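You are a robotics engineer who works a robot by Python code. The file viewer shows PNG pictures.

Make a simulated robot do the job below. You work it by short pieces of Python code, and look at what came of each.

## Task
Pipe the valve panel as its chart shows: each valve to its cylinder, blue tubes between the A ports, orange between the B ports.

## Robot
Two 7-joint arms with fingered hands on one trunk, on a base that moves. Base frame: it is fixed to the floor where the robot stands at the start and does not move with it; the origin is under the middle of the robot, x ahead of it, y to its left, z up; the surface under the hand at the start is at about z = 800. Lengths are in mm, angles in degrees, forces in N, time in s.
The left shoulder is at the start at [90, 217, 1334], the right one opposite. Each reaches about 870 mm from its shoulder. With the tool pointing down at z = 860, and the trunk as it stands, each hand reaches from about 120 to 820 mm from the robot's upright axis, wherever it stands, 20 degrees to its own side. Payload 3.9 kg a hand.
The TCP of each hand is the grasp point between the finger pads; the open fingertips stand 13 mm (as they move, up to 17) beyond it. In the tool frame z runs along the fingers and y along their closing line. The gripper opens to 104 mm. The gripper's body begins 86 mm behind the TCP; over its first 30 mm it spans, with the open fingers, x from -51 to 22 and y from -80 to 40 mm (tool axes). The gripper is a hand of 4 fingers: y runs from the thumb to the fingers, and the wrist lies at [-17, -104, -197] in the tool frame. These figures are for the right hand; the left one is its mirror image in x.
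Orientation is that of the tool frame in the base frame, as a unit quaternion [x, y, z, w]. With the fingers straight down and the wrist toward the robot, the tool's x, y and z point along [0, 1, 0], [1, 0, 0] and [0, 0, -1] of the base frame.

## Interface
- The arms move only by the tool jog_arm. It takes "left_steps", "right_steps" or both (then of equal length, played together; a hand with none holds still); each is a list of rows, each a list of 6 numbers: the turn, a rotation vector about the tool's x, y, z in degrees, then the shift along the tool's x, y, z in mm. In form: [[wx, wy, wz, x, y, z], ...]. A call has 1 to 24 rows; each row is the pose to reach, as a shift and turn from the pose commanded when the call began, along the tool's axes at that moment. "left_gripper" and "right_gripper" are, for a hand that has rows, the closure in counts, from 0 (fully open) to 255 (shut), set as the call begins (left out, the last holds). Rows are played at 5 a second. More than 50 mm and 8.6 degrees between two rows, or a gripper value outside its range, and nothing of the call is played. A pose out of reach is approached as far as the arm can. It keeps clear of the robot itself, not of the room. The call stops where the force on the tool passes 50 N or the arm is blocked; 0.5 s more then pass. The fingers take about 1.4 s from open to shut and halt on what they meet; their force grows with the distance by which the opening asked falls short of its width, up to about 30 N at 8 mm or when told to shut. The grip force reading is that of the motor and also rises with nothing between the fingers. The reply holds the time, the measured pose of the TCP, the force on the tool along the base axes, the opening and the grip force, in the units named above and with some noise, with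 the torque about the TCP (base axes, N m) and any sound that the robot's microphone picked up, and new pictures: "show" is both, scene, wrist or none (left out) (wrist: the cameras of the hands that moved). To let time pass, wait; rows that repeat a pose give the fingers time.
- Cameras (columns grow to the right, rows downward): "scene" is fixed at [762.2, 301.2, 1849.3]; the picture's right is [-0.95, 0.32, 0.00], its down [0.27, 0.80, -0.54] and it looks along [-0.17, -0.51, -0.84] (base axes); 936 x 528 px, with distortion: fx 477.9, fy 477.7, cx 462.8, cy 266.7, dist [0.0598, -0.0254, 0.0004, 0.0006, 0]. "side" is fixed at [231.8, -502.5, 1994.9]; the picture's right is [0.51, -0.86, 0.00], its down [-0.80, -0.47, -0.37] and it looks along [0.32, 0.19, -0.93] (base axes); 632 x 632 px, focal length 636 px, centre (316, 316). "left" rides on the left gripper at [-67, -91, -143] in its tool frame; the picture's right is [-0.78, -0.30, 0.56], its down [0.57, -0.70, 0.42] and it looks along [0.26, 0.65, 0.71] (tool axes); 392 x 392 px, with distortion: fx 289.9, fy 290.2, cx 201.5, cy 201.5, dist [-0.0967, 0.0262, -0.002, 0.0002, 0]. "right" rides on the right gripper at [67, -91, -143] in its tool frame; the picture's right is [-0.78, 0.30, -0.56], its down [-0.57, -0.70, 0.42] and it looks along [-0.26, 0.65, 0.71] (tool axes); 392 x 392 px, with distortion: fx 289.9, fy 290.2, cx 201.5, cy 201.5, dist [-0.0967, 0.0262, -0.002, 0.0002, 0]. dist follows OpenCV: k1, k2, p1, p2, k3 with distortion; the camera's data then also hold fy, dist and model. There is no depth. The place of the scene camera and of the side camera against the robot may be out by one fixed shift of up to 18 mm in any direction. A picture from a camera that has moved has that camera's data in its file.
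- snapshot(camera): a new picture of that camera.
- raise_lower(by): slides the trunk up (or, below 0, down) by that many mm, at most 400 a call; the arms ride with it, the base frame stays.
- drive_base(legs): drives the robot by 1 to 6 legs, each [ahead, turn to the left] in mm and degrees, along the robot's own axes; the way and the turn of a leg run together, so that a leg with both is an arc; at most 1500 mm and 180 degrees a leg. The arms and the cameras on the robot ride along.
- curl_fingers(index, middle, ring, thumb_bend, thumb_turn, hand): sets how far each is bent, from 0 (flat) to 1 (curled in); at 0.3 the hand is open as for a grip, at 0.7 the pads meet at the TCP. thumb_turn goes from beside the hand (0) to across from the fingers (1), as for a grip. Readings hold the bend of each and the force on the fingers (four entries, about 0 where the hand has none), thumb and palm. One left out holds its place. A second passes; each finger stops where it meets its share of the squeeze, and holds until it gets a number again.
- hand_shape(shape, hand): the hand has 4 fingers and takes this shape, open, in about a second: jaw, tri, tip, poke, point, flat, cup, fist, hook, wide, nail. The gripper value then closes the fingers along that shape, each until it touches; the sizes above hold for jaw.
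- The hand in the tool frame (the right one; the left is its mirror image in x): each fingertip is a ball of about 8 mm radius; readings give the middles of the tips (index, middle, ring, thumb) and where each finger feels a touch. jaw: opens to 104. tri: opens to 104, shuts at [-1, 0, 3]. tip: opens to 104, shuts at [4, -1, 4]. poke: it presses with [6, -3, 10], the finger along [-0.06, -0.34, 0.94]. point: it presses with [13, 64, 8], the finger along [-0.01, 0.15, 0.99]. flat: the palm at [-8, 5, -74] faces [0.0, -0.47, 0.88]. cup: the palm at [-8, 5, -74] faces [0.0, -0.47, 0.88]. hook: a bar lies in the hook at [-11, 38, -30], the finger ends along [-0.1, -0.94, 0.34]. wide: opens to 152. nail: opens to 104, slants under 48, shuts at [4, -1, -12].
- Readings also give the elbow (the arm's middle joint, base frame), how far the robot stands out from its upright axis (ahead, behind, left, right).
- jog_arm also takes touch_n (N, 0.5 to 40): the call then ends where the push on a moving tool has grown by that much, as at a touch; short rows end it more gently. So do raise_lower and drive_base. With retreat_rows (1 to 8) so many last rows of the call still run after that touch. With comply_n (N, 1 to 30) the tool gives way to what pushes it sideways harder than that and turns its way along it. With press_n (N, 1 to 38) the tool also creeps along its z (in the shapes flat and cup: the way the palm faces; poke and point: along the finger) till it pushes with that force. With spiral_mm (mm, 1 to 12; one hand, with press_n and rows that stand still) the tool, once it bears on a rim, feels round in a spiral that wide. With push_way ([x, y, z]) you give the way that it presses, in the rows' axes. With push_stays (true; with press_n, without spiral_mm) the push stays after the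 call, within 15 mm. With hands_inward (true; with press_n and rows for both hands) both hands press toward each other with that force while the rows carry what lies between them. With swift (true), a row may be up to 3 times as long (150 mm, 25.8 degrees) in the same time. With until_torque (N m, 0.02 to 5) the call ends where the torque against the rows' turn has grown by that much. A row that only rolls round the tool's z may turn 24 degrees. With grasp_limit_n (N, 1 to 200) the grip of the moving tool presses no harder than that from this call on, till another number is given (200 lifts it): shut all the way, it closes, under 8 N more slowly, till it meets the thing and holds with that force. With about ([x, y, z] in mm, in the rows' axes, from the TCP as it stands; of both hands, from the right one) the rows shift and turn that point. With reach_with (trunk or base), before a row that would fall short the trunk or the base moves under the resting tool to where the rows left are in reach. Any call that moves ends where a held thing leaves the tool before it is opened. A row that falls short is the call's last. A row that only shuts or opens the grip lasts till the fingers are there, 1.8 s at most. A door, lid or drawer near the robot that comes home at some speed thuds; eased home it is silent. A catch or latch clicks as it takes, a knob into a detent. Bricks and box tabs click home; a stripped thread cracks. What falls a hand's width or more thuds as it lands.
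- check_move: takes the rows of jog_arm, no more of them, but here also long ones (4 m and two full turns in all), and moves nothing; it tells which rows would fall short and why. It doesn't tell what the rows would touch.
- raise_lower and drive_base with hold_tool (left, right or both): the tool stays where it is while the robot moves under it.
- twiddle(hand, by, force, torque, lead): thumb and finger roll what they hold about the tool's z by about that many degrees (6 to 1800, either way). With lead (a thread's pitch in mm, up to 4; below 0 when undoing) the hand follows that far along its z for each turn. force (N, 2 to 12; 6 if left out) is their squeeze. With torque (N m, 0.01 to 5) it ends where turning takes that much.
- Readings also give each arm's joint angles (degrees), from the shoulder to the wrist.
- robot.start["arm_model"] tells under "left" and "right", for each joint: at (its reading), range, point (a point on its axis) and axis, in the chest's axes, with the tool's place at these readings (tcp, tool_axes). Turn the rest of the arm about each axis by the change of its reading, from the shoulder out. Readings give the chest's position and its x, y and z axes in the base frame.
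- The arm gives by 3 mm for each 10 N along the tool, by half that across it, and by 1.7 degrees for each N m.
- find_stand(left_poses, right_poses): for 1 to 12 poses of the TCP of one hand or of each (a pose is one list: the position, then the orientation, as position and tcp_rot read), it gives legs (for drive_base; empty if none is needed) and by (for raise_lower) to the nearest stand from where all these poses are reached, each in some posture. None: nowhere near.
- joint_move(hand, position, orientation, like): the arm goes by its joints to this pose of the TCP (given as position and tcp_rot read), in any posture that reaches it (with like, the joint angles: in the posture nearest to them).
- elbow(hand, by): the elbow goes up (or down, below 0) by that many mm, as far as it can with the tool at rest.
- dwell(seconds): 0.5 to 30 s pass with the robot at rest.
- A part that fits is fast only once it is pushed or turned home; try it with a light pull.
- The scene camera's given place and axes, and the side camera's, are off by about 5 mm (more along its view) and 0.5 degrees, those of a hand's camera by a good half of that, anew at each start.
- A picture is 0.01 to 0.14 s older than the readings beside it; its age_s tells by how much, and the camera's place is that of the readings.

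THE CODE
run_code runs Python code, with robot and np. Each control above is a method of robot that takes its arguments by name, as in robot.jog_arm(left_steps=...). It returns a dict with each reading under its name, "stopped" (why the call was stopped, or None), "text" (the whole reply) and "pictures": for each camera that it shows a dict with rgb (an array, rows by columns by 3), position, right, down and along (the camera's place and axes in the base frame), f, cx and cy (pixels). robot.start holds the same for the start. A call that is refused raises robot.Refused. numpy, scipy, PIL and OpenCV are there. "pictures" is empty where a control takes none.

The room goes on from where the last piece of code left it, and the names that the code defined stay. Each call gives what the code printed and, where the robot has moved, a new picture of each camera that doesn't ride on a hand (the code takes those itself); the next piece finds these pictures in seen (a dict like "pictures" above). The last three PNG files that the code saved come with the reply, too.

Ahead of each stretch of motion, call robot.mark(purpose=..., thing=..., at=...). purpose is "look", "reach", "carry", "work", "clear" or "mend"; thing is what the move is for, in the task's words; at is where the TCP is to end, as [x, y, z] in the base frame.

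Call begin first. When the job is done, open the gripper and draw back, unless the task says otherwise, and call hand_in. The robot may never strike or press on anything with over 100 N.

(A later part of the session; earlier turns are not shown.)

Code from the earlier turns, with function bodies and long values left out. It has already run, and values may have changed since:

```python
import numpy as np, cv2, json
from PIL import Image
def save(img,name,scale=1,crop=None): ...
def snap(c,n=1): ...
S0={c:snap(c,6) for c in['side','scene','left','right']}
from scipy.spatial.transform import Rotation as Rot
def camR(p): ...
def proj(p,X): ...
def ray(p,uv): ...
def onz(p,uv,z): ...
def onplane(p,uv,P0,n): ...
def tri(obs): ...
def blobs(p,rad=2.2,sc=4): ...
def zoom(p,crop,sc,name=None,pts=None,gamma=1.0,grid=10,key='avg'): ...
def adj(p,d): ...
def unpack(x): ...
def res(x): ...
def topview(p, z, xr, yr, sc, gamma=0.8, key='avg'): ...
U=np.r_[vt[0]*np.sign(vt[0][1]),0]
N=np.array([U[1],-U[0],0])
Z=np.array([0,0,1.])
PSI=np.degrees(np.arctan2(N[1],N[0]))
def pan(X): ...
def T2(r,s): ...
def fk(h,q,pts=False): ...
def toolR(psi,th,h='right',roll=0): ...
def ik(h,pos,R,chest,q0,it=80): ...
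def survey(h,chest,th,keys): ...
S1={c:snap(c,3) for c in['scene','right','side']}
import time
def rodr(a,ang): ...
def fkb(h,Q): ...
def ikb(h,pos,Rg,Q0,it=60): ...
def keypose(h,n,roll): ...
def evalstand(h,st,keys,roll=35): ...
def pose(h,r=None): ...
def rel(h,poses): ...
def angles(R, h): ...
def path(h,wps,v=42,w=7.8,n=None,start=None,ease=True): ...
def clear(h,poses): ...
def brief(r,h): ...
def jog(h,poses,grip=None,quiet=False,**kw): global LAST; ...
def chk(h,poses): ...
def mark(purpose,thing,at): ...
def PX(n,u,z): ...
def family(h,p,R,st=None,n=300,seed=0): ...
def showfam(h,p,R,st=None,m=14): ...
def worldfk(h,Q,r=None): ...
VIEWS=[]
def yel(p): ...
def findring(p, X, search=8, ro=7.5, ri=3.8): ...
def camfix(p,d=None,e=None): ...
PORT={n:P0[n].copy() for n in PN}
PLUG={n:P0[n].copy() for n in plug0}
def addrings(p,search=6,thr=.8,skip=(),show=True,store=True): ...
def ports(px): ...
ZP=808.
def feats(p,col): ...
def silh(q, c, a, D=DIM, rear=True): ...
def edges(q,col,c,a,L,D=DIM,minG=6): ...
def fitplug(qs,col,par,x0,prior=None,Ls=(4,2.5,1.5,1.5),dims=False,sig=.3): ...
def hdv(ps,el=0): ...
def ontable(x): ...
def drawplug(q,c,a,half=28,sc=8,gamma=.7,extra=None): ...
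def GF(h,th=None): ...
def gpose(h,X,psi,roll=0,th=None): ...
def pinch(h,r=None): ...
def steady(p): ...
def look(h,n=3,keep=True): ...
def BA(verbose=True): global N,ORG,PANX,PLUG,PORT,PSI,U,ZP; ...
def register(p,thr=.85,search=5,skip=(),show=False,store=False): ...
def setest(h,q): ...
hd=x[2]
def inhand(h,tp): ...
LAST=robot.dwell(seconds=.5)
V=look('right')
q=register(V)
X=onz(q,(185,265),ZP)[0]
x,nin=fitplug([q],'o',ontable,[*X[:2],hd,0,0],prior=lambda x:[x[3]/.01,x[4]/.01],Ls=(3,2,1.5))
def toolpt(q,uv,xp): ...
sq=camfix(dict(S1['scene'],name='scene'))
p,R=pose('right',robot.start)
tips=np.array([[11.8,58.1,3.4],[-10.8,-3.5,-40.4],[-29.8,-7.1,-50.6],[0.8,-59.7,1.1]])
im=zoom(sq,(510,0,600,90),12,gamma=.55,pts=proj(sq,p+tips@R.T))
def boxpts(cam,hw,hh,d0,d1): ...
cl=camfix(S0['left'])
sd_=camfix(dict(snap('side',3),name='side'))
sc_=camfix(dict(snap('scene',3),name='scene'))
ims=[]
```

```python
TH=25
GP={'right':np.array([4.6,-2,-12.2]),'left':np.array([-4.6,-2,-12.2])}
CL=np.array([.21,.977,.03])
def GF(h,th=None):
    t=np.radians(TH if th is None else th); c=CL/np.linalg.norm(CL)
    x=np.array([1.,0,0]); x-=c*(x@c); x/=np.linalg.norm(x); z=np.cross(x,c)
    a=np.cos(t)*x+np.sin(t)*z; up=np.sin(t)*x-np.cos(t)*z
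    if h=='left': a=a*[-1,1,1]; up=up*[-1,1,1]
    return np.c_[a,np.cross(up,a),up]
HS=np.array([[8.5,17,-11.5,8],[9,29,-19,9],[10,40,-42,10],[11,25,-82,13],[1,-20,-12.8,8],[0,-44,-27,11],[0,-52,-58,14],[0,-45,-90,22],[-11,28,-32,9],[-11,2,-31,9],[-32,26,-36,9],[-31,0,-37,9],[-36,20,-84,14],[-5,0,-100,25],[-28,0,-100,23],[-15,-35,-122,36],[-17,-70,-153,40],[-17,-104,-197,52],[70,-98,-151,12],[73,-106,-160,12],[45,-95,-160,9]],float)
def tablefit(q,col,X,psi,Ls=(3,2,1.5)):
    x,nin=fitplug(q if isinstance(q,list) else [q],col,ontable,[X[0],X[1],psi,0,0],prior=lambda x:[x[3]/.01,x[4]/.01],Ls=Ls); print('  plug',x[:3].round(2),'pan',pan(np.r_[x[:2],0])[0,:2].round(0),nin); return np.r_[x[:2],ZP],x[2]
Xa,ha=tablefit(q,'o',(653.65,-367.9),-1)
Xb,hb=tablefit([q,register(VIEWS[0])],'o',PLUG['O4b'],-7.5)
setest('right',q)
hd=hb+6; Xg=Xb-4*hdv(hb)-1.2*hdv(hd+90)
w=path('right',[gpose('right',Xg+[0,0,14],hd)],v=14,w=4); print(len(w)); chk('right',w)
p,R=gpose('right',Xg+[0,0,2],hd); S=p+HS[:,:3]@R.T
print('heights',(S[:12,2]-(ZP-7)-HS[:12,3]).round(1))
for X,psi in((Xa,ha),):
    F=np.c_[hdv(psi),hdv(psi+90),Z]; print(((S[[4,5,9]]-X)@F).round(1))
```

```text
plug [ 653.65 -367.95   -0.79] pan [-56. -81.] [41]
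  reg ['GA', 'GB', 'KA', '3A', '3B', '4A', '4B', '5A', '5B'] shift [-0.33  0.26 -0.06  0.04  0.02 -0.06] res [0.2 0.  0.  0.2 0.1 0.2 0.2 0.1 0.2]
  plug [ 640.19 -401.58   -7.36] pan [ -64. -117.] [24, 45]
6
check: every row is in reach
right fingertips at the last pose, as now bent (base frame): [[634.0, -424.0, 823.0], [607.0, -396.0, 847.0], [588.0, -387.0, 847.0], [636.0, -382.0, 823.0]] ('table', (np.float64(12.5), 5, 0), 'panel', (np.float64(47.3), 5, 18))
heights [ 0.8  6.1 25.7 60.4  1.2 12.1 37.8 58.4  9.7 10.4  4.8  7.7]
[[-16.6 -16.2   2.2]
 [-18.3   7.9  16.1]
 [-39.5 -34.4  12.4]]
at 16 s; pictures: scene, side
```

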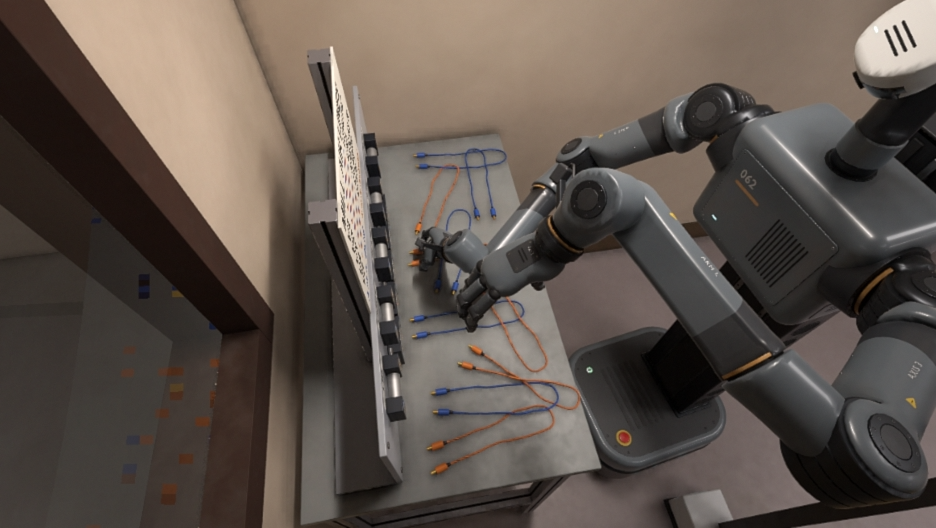

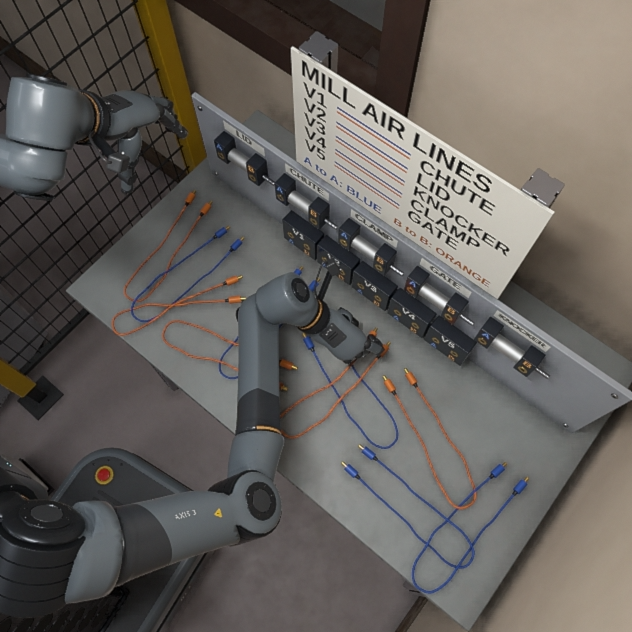

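```python
hd=hb+8; Xg=Xb-4*hdv(hb)-1.0*hdv(hd+90)
w=path('right',[gpose('right',Xg+[0,0,13],hd)],v=14,w=4)
mark('reach','orange tube plug',gpose('right',Xg,hd)[0])
r=jog('right',w,grip=202)
V=look('right'); q=register(V,store=True); setest('right',q)
print('pinch',pinch('right').round(1),'want',Xg.round(1))
Xb,hb=tablefit(q,'o',Xb,hb)
im1=zoom(V,(140,190,270,320),6,gamma=.55)
Xg=Xb-4*hdv(hb)-1.0*hdv(hd+90)
w=[gpose('right',Xg+[0,0,dz],hd) for dz in(9,6,4.5,3.2,2,.8,-.4,-1.6,-2.8)]
r=jog('right',w,touch_n=3)
V=look('right'); q=register(V); setest('right',q)
print('pinch',pinch('right').round(1),'want',Xg.round(1))
Image.fromarray(np.hstack([im1,zoom(V,(140,190,270,320),6,gamma=.55)])).save('a.png')
```

```text
t=17.6 stop=None right pos=[ 635.5 -403.7  807.7] pan=[ -68.4 -119.4  807.7] F=[-0.2, 0.5, -0.5] T=[0.02, -0.02, -0.02] w=22.0 gf=0.0 ff=[0.0, 0.0, 0.0, 0.0, 0.0, 0.0]
   tips [9.0, 17.7, -12.2] [1.1, -18.3, -12.5] q [29.3, 42.0, -45.4, 74.9, 12.7, -83.6, 146.7] chest z 1240.3
   extra {"right joints allow a turn about the tool's z of": [80.0, -100.0]}
  reg ['4A', '4B', '5A', '5B'] shift [ 1.01  0.96 -0.13  0.   -0.    0.03] res [0.1 0.1 0.  0. ]
pinch [ 636.1 -401.2  820.8] want [ 636.2 -402.1  807.7]
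  plug [ 640.67 -401.67   -7.02] pan [ -64. -117.] [34]
t=19.2 stop=stopped in row 5 (right hand): the force on the tool changed by as much as was asked; the commanded pose now lies on the row's line, as far along as the tool got right pos=[ 634.7 -403.5  801.1] pan=[ -69.3 -119.3  801.1] F=[-0.8, -0.6, 1.6] T=[0.05, 0.0, -0.02] w=22.0 gf=0.1 ff=[0.0, 0.0, 0.1, 0.0, 1.7, 0.0]
   tips [9.0, 17.7, -12.2] [0.4, -19.9, -13.0] q [29.3, 41.5, -45.6, 73.4, 12.7, -82.2, 146.1] chest z 1240.3
   extra {'right_touch': [None, None, None, [-1.8, -35.4, -8.8]], "right joints allow a turn about the tool's z of": [80.0, -100.0], 'stopped in row 5 (right hand)': "the force on the tool changed by as much as was asked; the commanded pose now lies on the row's line, as far along as the tool got"}
  reg ['4A', '4B', '5A', '5B'] shift [ 0.85 -0.14 -0.25  0.01 -0.   -0.  ] res [0.  0.  0.1 0. ]
pinch [ 635.8 -403.1  813.6] want [ 636.7 -402.2  807.7]
at 19 s; pictures: scene, side, a.png
```

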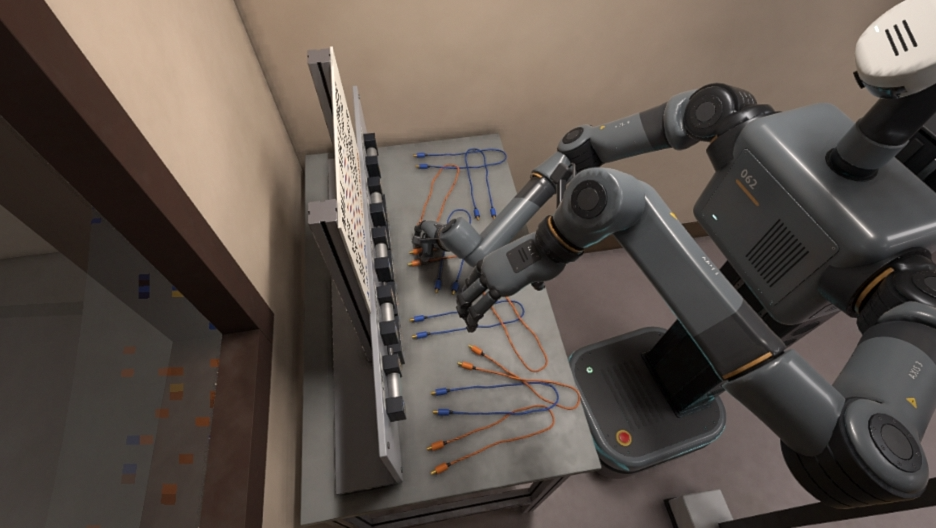

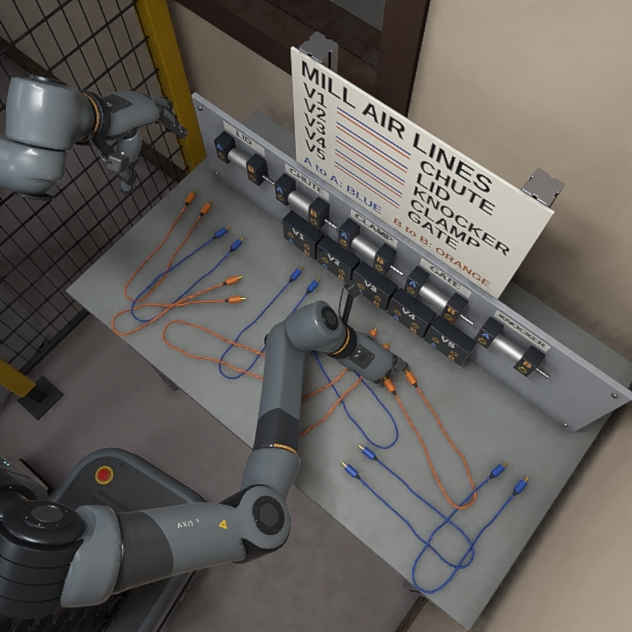

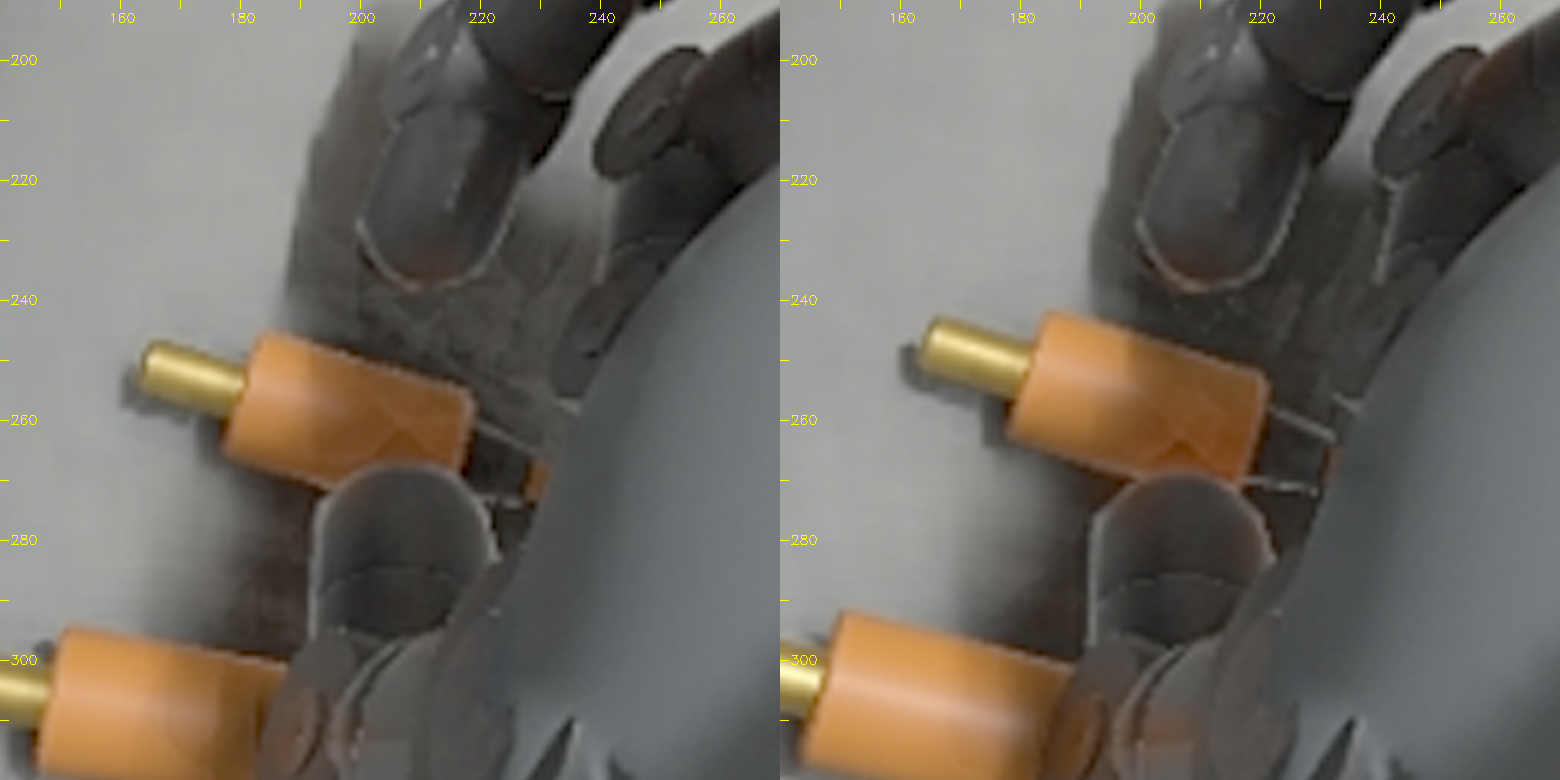

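```python
p,R=pose('right'); dn=(R.T@(-Z)).round(3).tolist()
r=jog('right',[(p,R)]*5,grip=255,grasp_limit_n=5,press_n=3,push_way=dn)
V=look('right'); q=register(V); setest('right',q)
print('pinch',pinch('right').round(1))
zoom(V,(120,180,280,340),6,'a.png',gamma=.55);
```

```text
t=21.7 stop=None right pos=[ 635.1 -403.3  800.6] pan=[ -68.9 -119.1  800.6] F=[-0.8, 0.0, 2.0] T=[-0.02, 0.02, -0.03] w=7.2 gf=5.2 ff=[4.7, 0.0, 0.1, 0.1, 4.7, 0.0]
   tips [8.3, 9.5, -11.5] [-0.6, -14.4, -13.3] q [29.4, 41.4, -45.7, 73.1, 12.6, -82.2, 146.2] chest z 1240.3
   extra {'left_mean force': [0.01, 0.04, 0.3], 'right_mean force': [-0.41, 0.18, 3.18], 'right_touch': [[2.2, 4.0, -5.8], None, None, [-1.3, -8.9, -9.1]], "right joints allow a turn about the tool's z of": [80.0, -100.0]}
  reg ['4A', '4B', '5A', '5B'] shift [ 1.05 -0.15 -0.3   0.02 -0.01 -0.  ] res [0.  0.2 0.  0.1]
pinch [ 636.3 -402.6  812.6]
at 22 s; pictures: scene, side, a.png
```

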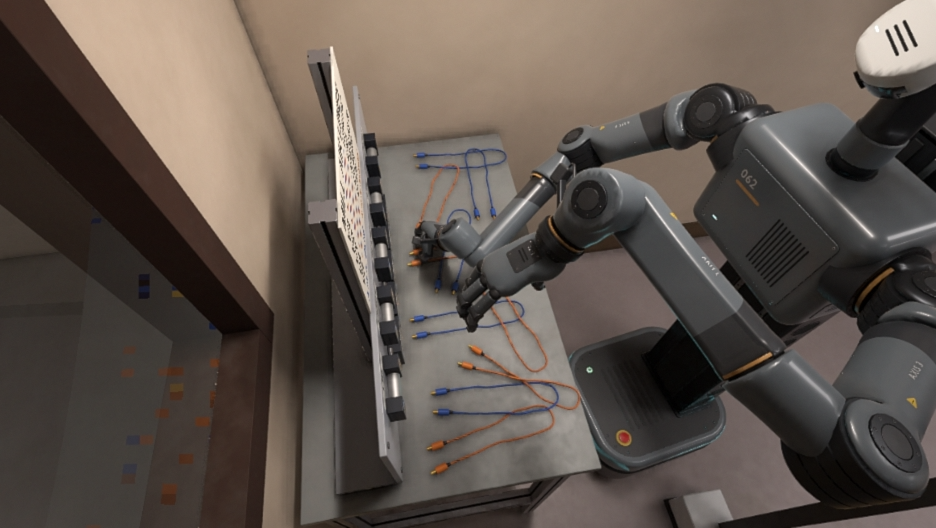

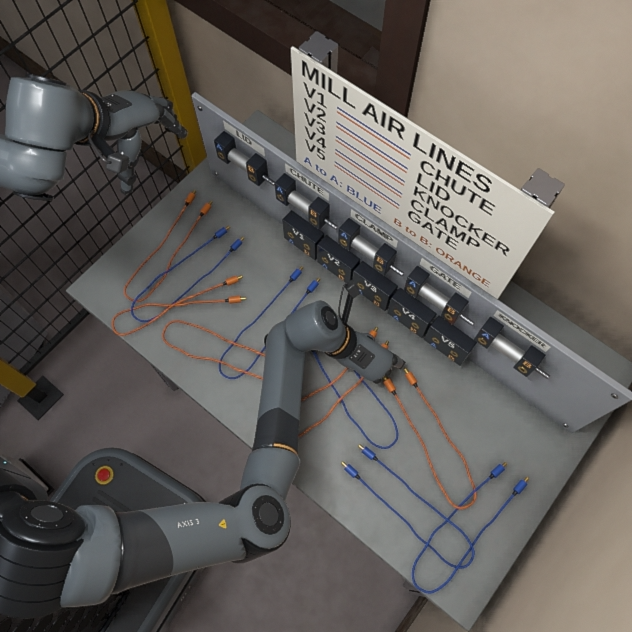

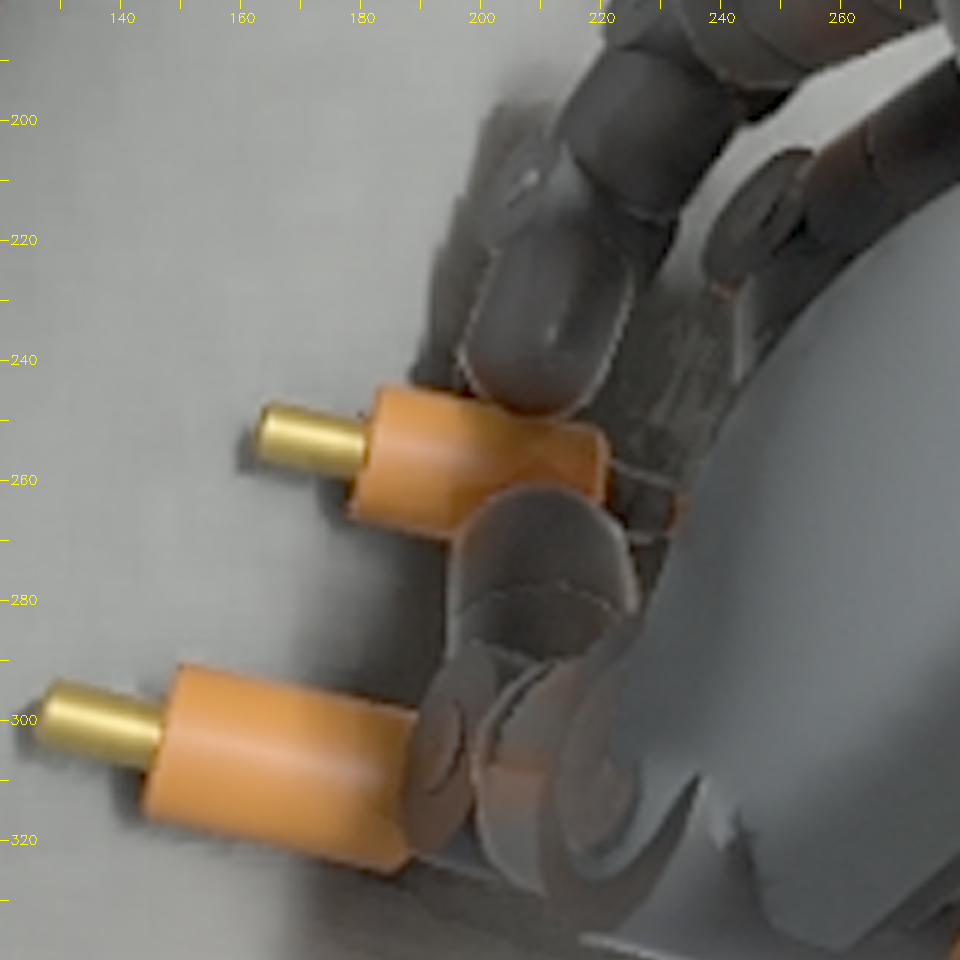

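```python
def handfit(h,q,col,ih0,sig=(3,1,3,4,10),Ls=(4,2.5,1.5,1.5),show=True):
    ih0=np.array(ih0,float)
    x,nin=fitplug([q],col,inhand(h,q['tp']),ih0,prior=lambda x:(x-ih0)/np.array(sig),Ls=Ls)
    if show: print('  in hand',x.round(2),nin)
    return x
def tohand(h,q,c,a):
    p,R=q['tp']; F=R@GF(h); al=F.T@a
    return np.r_[F.T@(c-p-R@GP[h]),np.degrees(np.arctan2(al[1],al[0])),np.degrees(np.arcsin(al[2]))]
Xb,hb=tablefit(q,'o',onz(q,(200,260),ZP)[0],hb+3)
ih=tohand('right',q,Xb,hdv(hb)); print(ih.round(2))
im1=drawplug(q,Xb,hdv(hb),half=45,sc=8,gamma=.55)
p,R=pose('right')
mark('carry','orange tube plug',PORT['KB']-15*N)
r=jog('right',[(p+[0,0,dz],R) for dz in(4,10,18,26)])
V=look('right'); q=register(V); setest('right',q)
ih2=handfit('right',q,'o',ih)
Image.fromarray(np.hstack([im1,drawplug(q,*inhand('right',q['tp'])(ih2),half=45,sc=8,gamma=.55)])).save('a.png')
```

```text
plug [ 640.68 -400.4    -0.92] pan [ -64. -115.] [29]
[ 4.4   2.16 -4.91 -1.69  0.17]
t=23.0 stop=None right pos=[ 635.8 -403.9  824.5] pan=[ -68.1 -119.5  824.5] F=[0.7, -0.1, -0.4] T=[0.01, -0.02, -0.01] w=7.3 gf=3.3 ff=[2.6, 0.0, 0.1, 0.0, 2.3, 0.0]
   tips [8.3, 9.5, -11.5] [0.6, -14.9, -13.5] q [29.3, 42.9, -43.6, 77.2, 13.3, -85.5, 144.6] chest z 1240.3
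   extra {'right_touch': [[2.8, 4.1, -6.0], None, None, [-0.2, -8.4, -10.0]], "right joints allow a turn about the tool's z of": [80.0, -360.0]}
  reg ['4A', '4B', '5A', '5B'] shift [ 1.09  0.39  0.47 -0.01 -0.01  0.01] res [0.  0.1 0.2 0. ]
  in hand [ 4.39  3.69 -2.89 -1.57  3.54] [26]
at 23 s; pictures: scene, side, a.png
```

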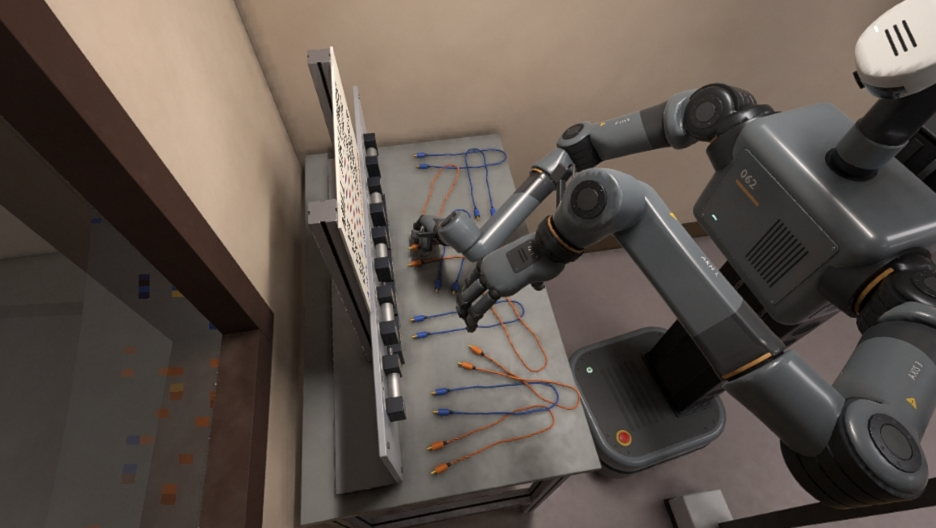

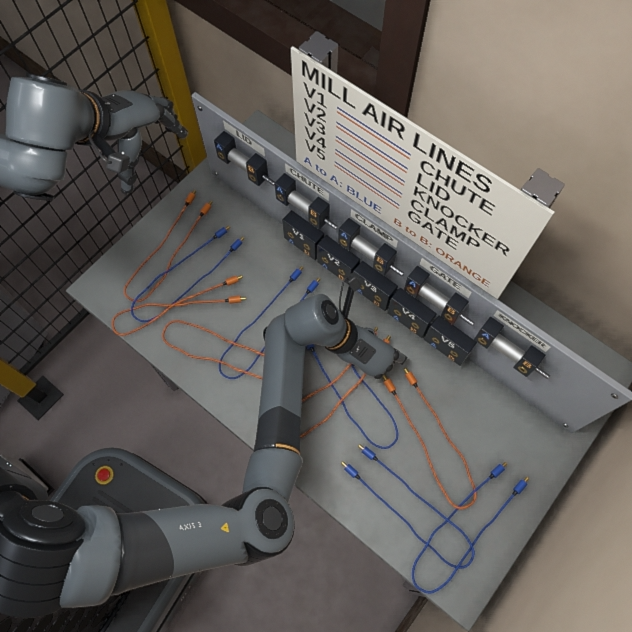

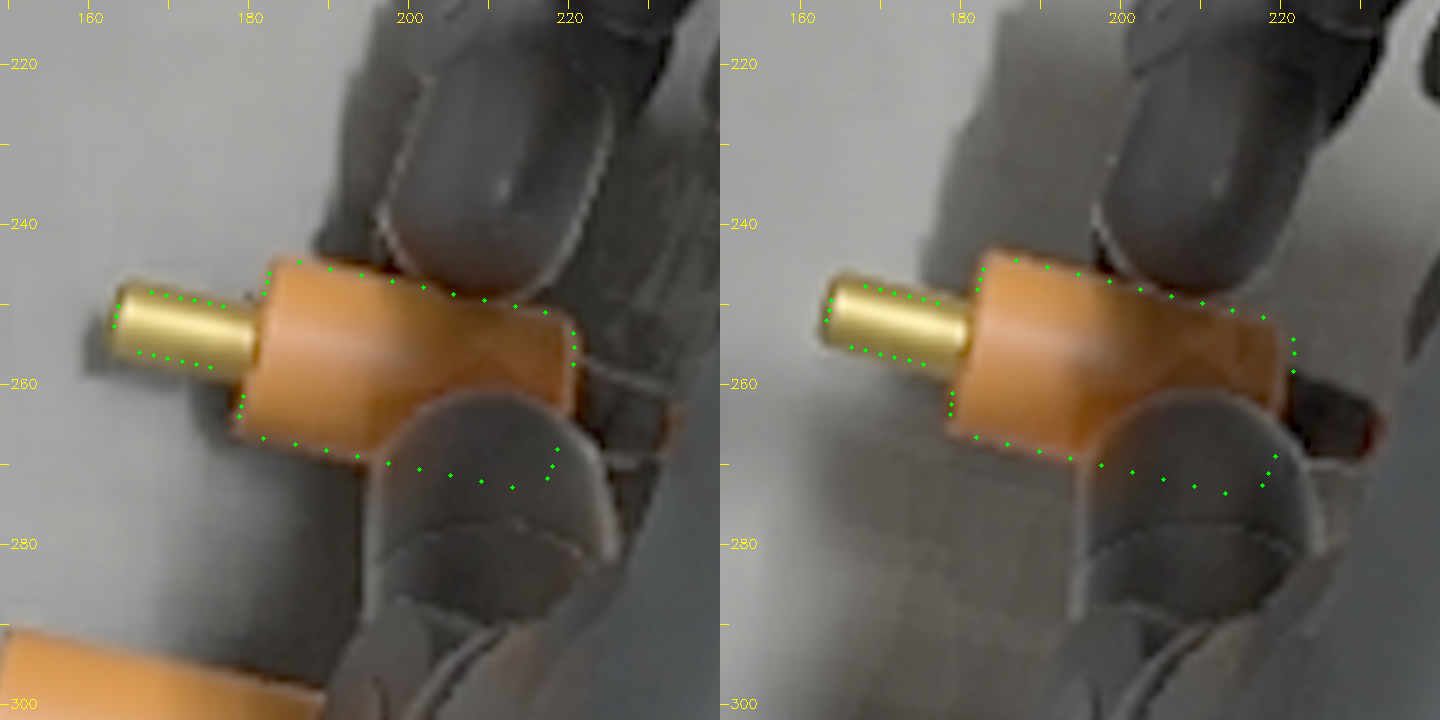

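```python
p,R=pose('right')
r=jog('right',[(p+[0,0,dz],R) for dz in(3,7,11,14,16)],grip=255,grasp_limit_n=15)
V=look('right',1); q=register(V); setest('right',q)
ih2=handfit('right',q,'o',ih,sig=(2,1,.7,3,5))
im1=drawplug(q,*inhand('right',q['tp'])(ih2),half=45,sc=8,gamma=.55)
time.sleep(1.5)
V=look('right',2); q=register(V); setest('right',q)
ih2=handfit('right',q,'o',ih,sig=(2,1,.7,3,5))
Image.fromarray(np.hstack([im1,drawplug(q,*inhand('right',q['tp'])(ih2),half=45,sc=8,gamma=.55)])).save('a.png')
```

```text
t=24.4 stop=None right pos=[ 634.6 -405.1  840. ] pan=[ -69.1 -120.9  840. ] F=[0.0, 0.0, 0.7] T=[0.01, -0.03, 0.0] w=6.4 gf=7.2 ff=[5.3, 0.0, 0.0, 0.1, 5.4, 0.0]
   tips [8.1, 8.1, -12.6] [-0.4, -15.2, -12.5] q [29.1, 44.1, -42.2, 79.9, 13.8, -87.6, 143.6] chest z 1240.3
   extra {'right_touch': [[3.5, 3.6, -4.6], None, None, [-0.6, -9.2, -9.4]], "right joints allow a turn about the tool's z of": [80.0, -360.0]}
  reg ['4A', '4B', '5A', '5B'] shift [ 1.56  0.88  0.25 -0.   -0.   -0.  ] res [0.  0.1 0.1 0.1]
  in hand [ 3.95  3.25 -4.78 -0.62 -2.18] [23]
  reg ['4B', '5A', '5B'] shift [ 0.19  1.03  0.34 -0.   -0.   -0.  ] res [0.1 0.1 0.1]
  in hand [ 3.96  3.24 -4.73 -0.42 -2.27] [23]
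at 24 s; pictures: scene, side, a.png
```

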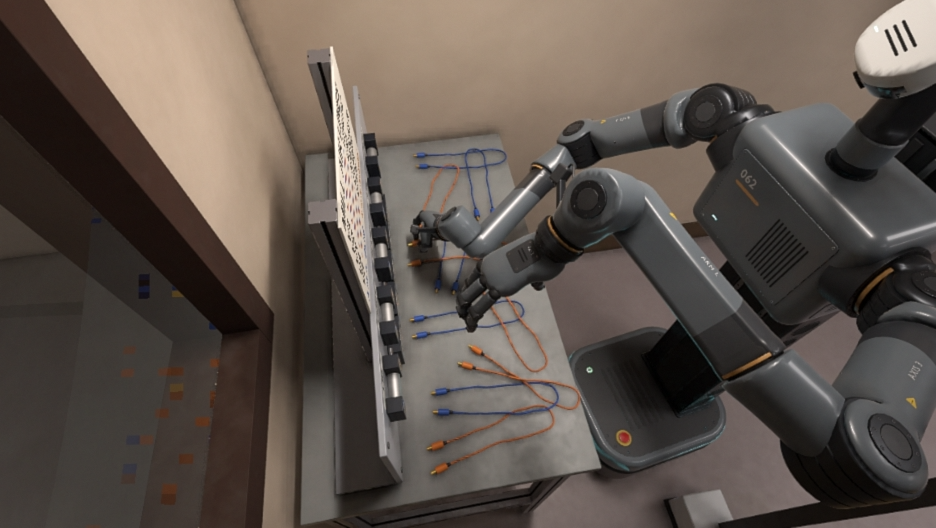

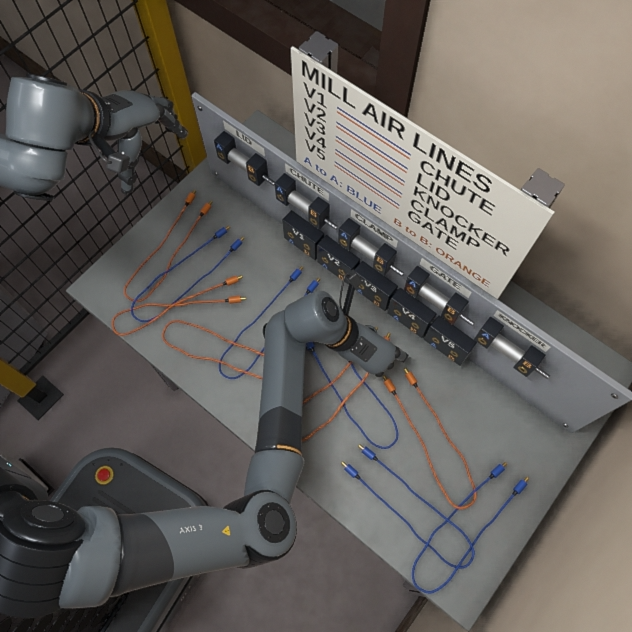

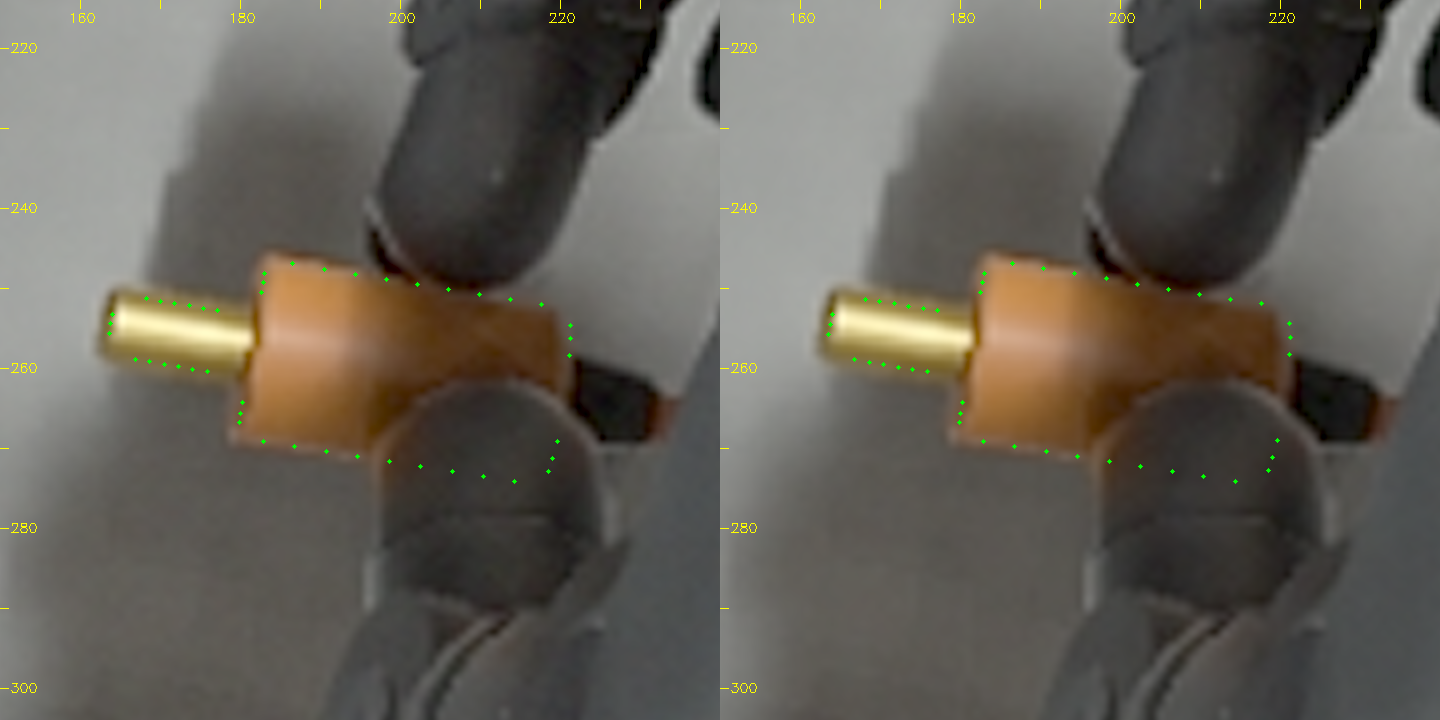

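```python
LT=22.3
def ppose(h,ih,tip,roll=28,psi=None,el=0):
    psi=PSI if psi is None else psi
    A=Rot.from_euler('ZY',[ih[3],-ih[4]],degrees=True).as_matrix()
    W=Rot.from_euler('ZYX',[psi,-el,roll if h=='right' else -roll],degrees=True).as_matrix()
    F=W@A.T; R=F@GF(h).T
    g=np.array(tip)-LT*W[:,0]-F@ih[:3]
    return g-R@GP[h],R
def tipnow(h,ih,tp=None):
    c,a=inhand(h,tp or pose(h))(ih); return c+LT*a,a
ih=np.array([4.1,3.4,-4.3,-.3,0.])
port='KB'
w=path('right',[ppose('right',ih,PX(-52,-220,935),16,PSI+4),ppose('right',ih,PORT[port]-30*N)],v=32,w=6)
print(len(w)); chk('right',w); print(clear('right',[ppose('right',ih,PORT[port]+11*N),ppose('right',ih,PORT['3B']+11*N)]))
mark('carry','orange tube plug to KNOCKER B',ppose('right',ih,PORT[port]+10*N)[0])
r=jog('right',w)
V=look('right'); q=register(V,show=True,store=True); setest('right',q)
ih2=handfit('right',q,'o',ih,sig=(2,1,1,3,5))
t_,a_=tipnow('right',ih2); print('tip rel port',(pan(t_)-pan(PORT[port])).round(2),'axis',np.degrees([a_@U,a_@Z]).round(1))
zoom(V,(0,0,392,392),3,'a.png',gamma=.6)
Image.fromarray(drawplug(q,*inhand('right',q['tp'])(ih2),half=45,sc=8,gamma=.55)).save('b.png')
```

```text
10
check: every row is in reach
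right fingertips at the last pose, as now bent (base frame): [[612.0, -639.0, 972.0], [578.0, -637.0, 1008.0], [560.0, -627.0, 1010.0], [611.0, -616.0, 982.0]] ('table', (np.float64(57.1), 0, 0), 'panel', (np.float64(47.3), 9, 5))
('table', (np.float64(37.7), 1, 1), 'panel', (np.float64(6.3), 0, 5))
t=26.9 stop=None right pos=[ 614.3 -624.7  962.3] pan=[ -56.  -341.1  962.3] F=[-0.2, -0.4, 0.6] T=[0.0, 0.0, -0.02] w=4.7 gf=6.8 ff=[5.6, 0.0, 0.0, 0.0, 5.7, 0.0]
   tips [8.6, 7.5, -11.4] [-0.2, -14.5, -11.8] q [32.4, 61.2, -13.8, 61.0, 50.8, -82.4, 112.5] chest z 1239.3
   extra {'right_touch': [[3.4, 2.8, -5.0], None, None, [0.9, -10.1, -3.8]], "right joints allow a turn about the tool's z of": [20.0, -80.0]}
  ring KA [ 85.6 384.6] d [1.7 0.4] 0 
  ring KB [114.2 246.8] d [1.6 0.4] 0.89 OK
  ring 5B [116.4 356.6] d [1.2 0.1] 0.76 
  reg ['KB'] shift [ 0.93 -0.19  0.08 -0.   -0.01 -0.  ] res [0.]
  in hand [ 5.66  3.67 -4.2   0.63 19.66] [27]
tip rel port [[-29.41  -4.27   5.9 ]] axis [-7.9 17.6]
at 27 s; pictures: scene, side, a.png, b.png
```

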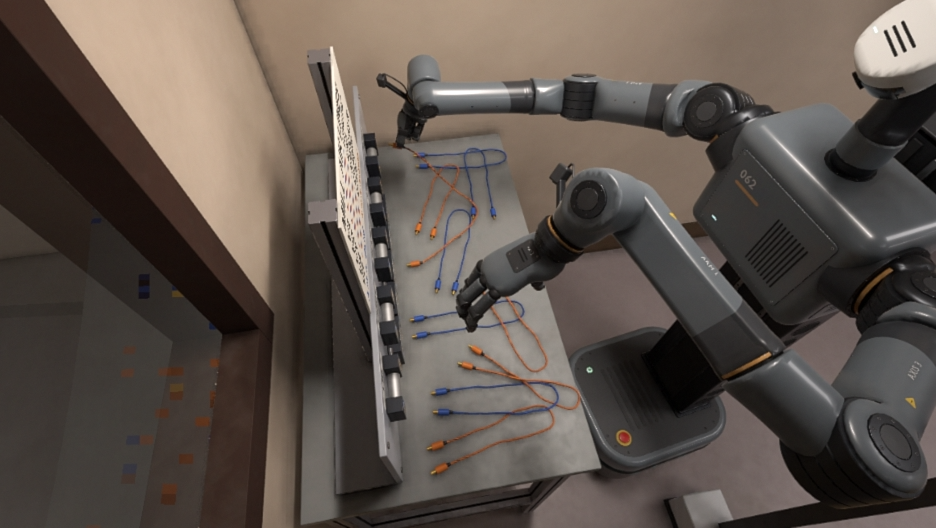

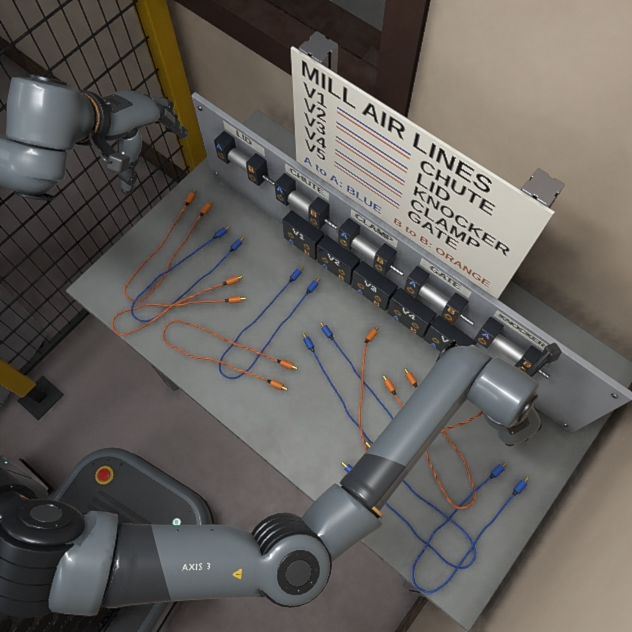

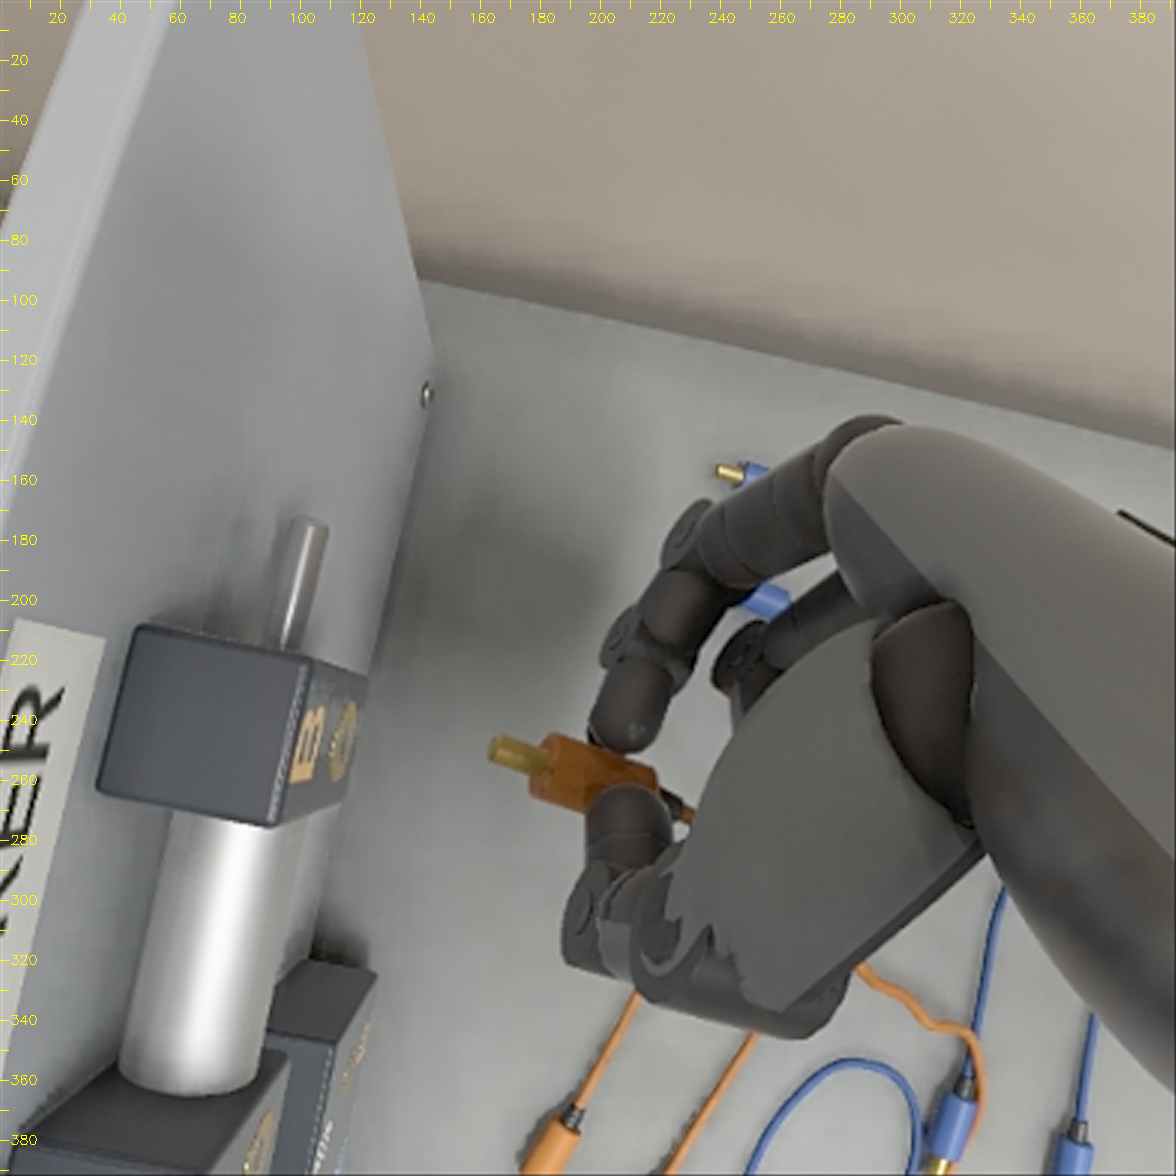

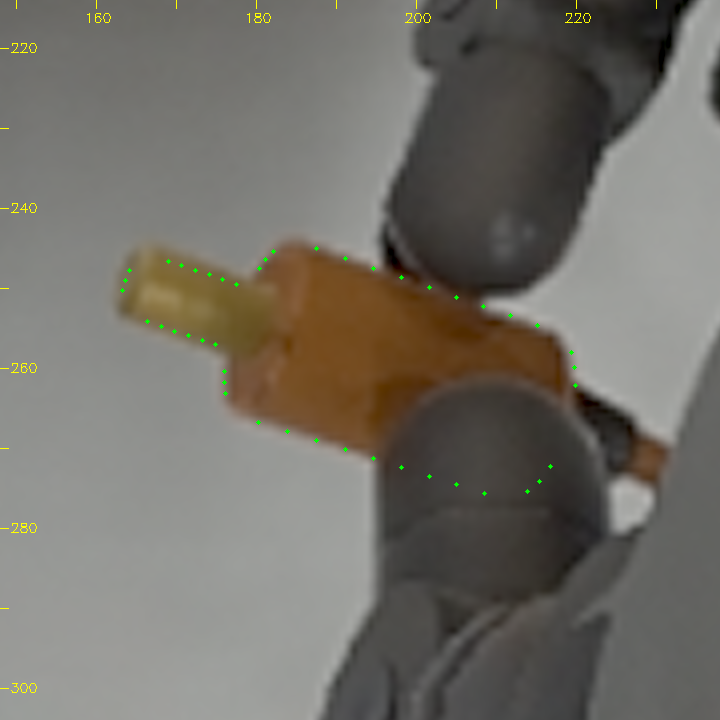

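```python
def fixed(c,n=3): return camfix(dict(snap(c,n),name=c))
sd_=fixed('side'); sc_=fixed('scene',5)
c_,a_=inhand('right',q['tp'])(ih2)
im1=zoom(sc_,(380,120,520,300),6,gamma=.7)
im2=zoom(sd_,(330,310,510,490),6,gamma=.7)
Image.fromarray(np.hstack([im1,im2])).save('a.png')
u0=proj(sc_,c_)[0].astype(int)
Image.fromarray(np.hstack([zoom(sc_,(u0[0]-16,u0[1]-16,u0[0]+16,u0[1]+16),22,gamma=.6),zoom(sc_,(u0[0]-16,u0[1]-16,u0[0]+16,u0[1]+16),22,gamma=.6,pts=proj(sc_,np.array([c_+a_*LT,c_+a_*11.6,c_-a_*11.6])))])).save('b.png')
print(proj(sd_,c_))
```

```text
[[505.97561312 392.84587768]]
at 27 s; pictures: a.png, b.png
```

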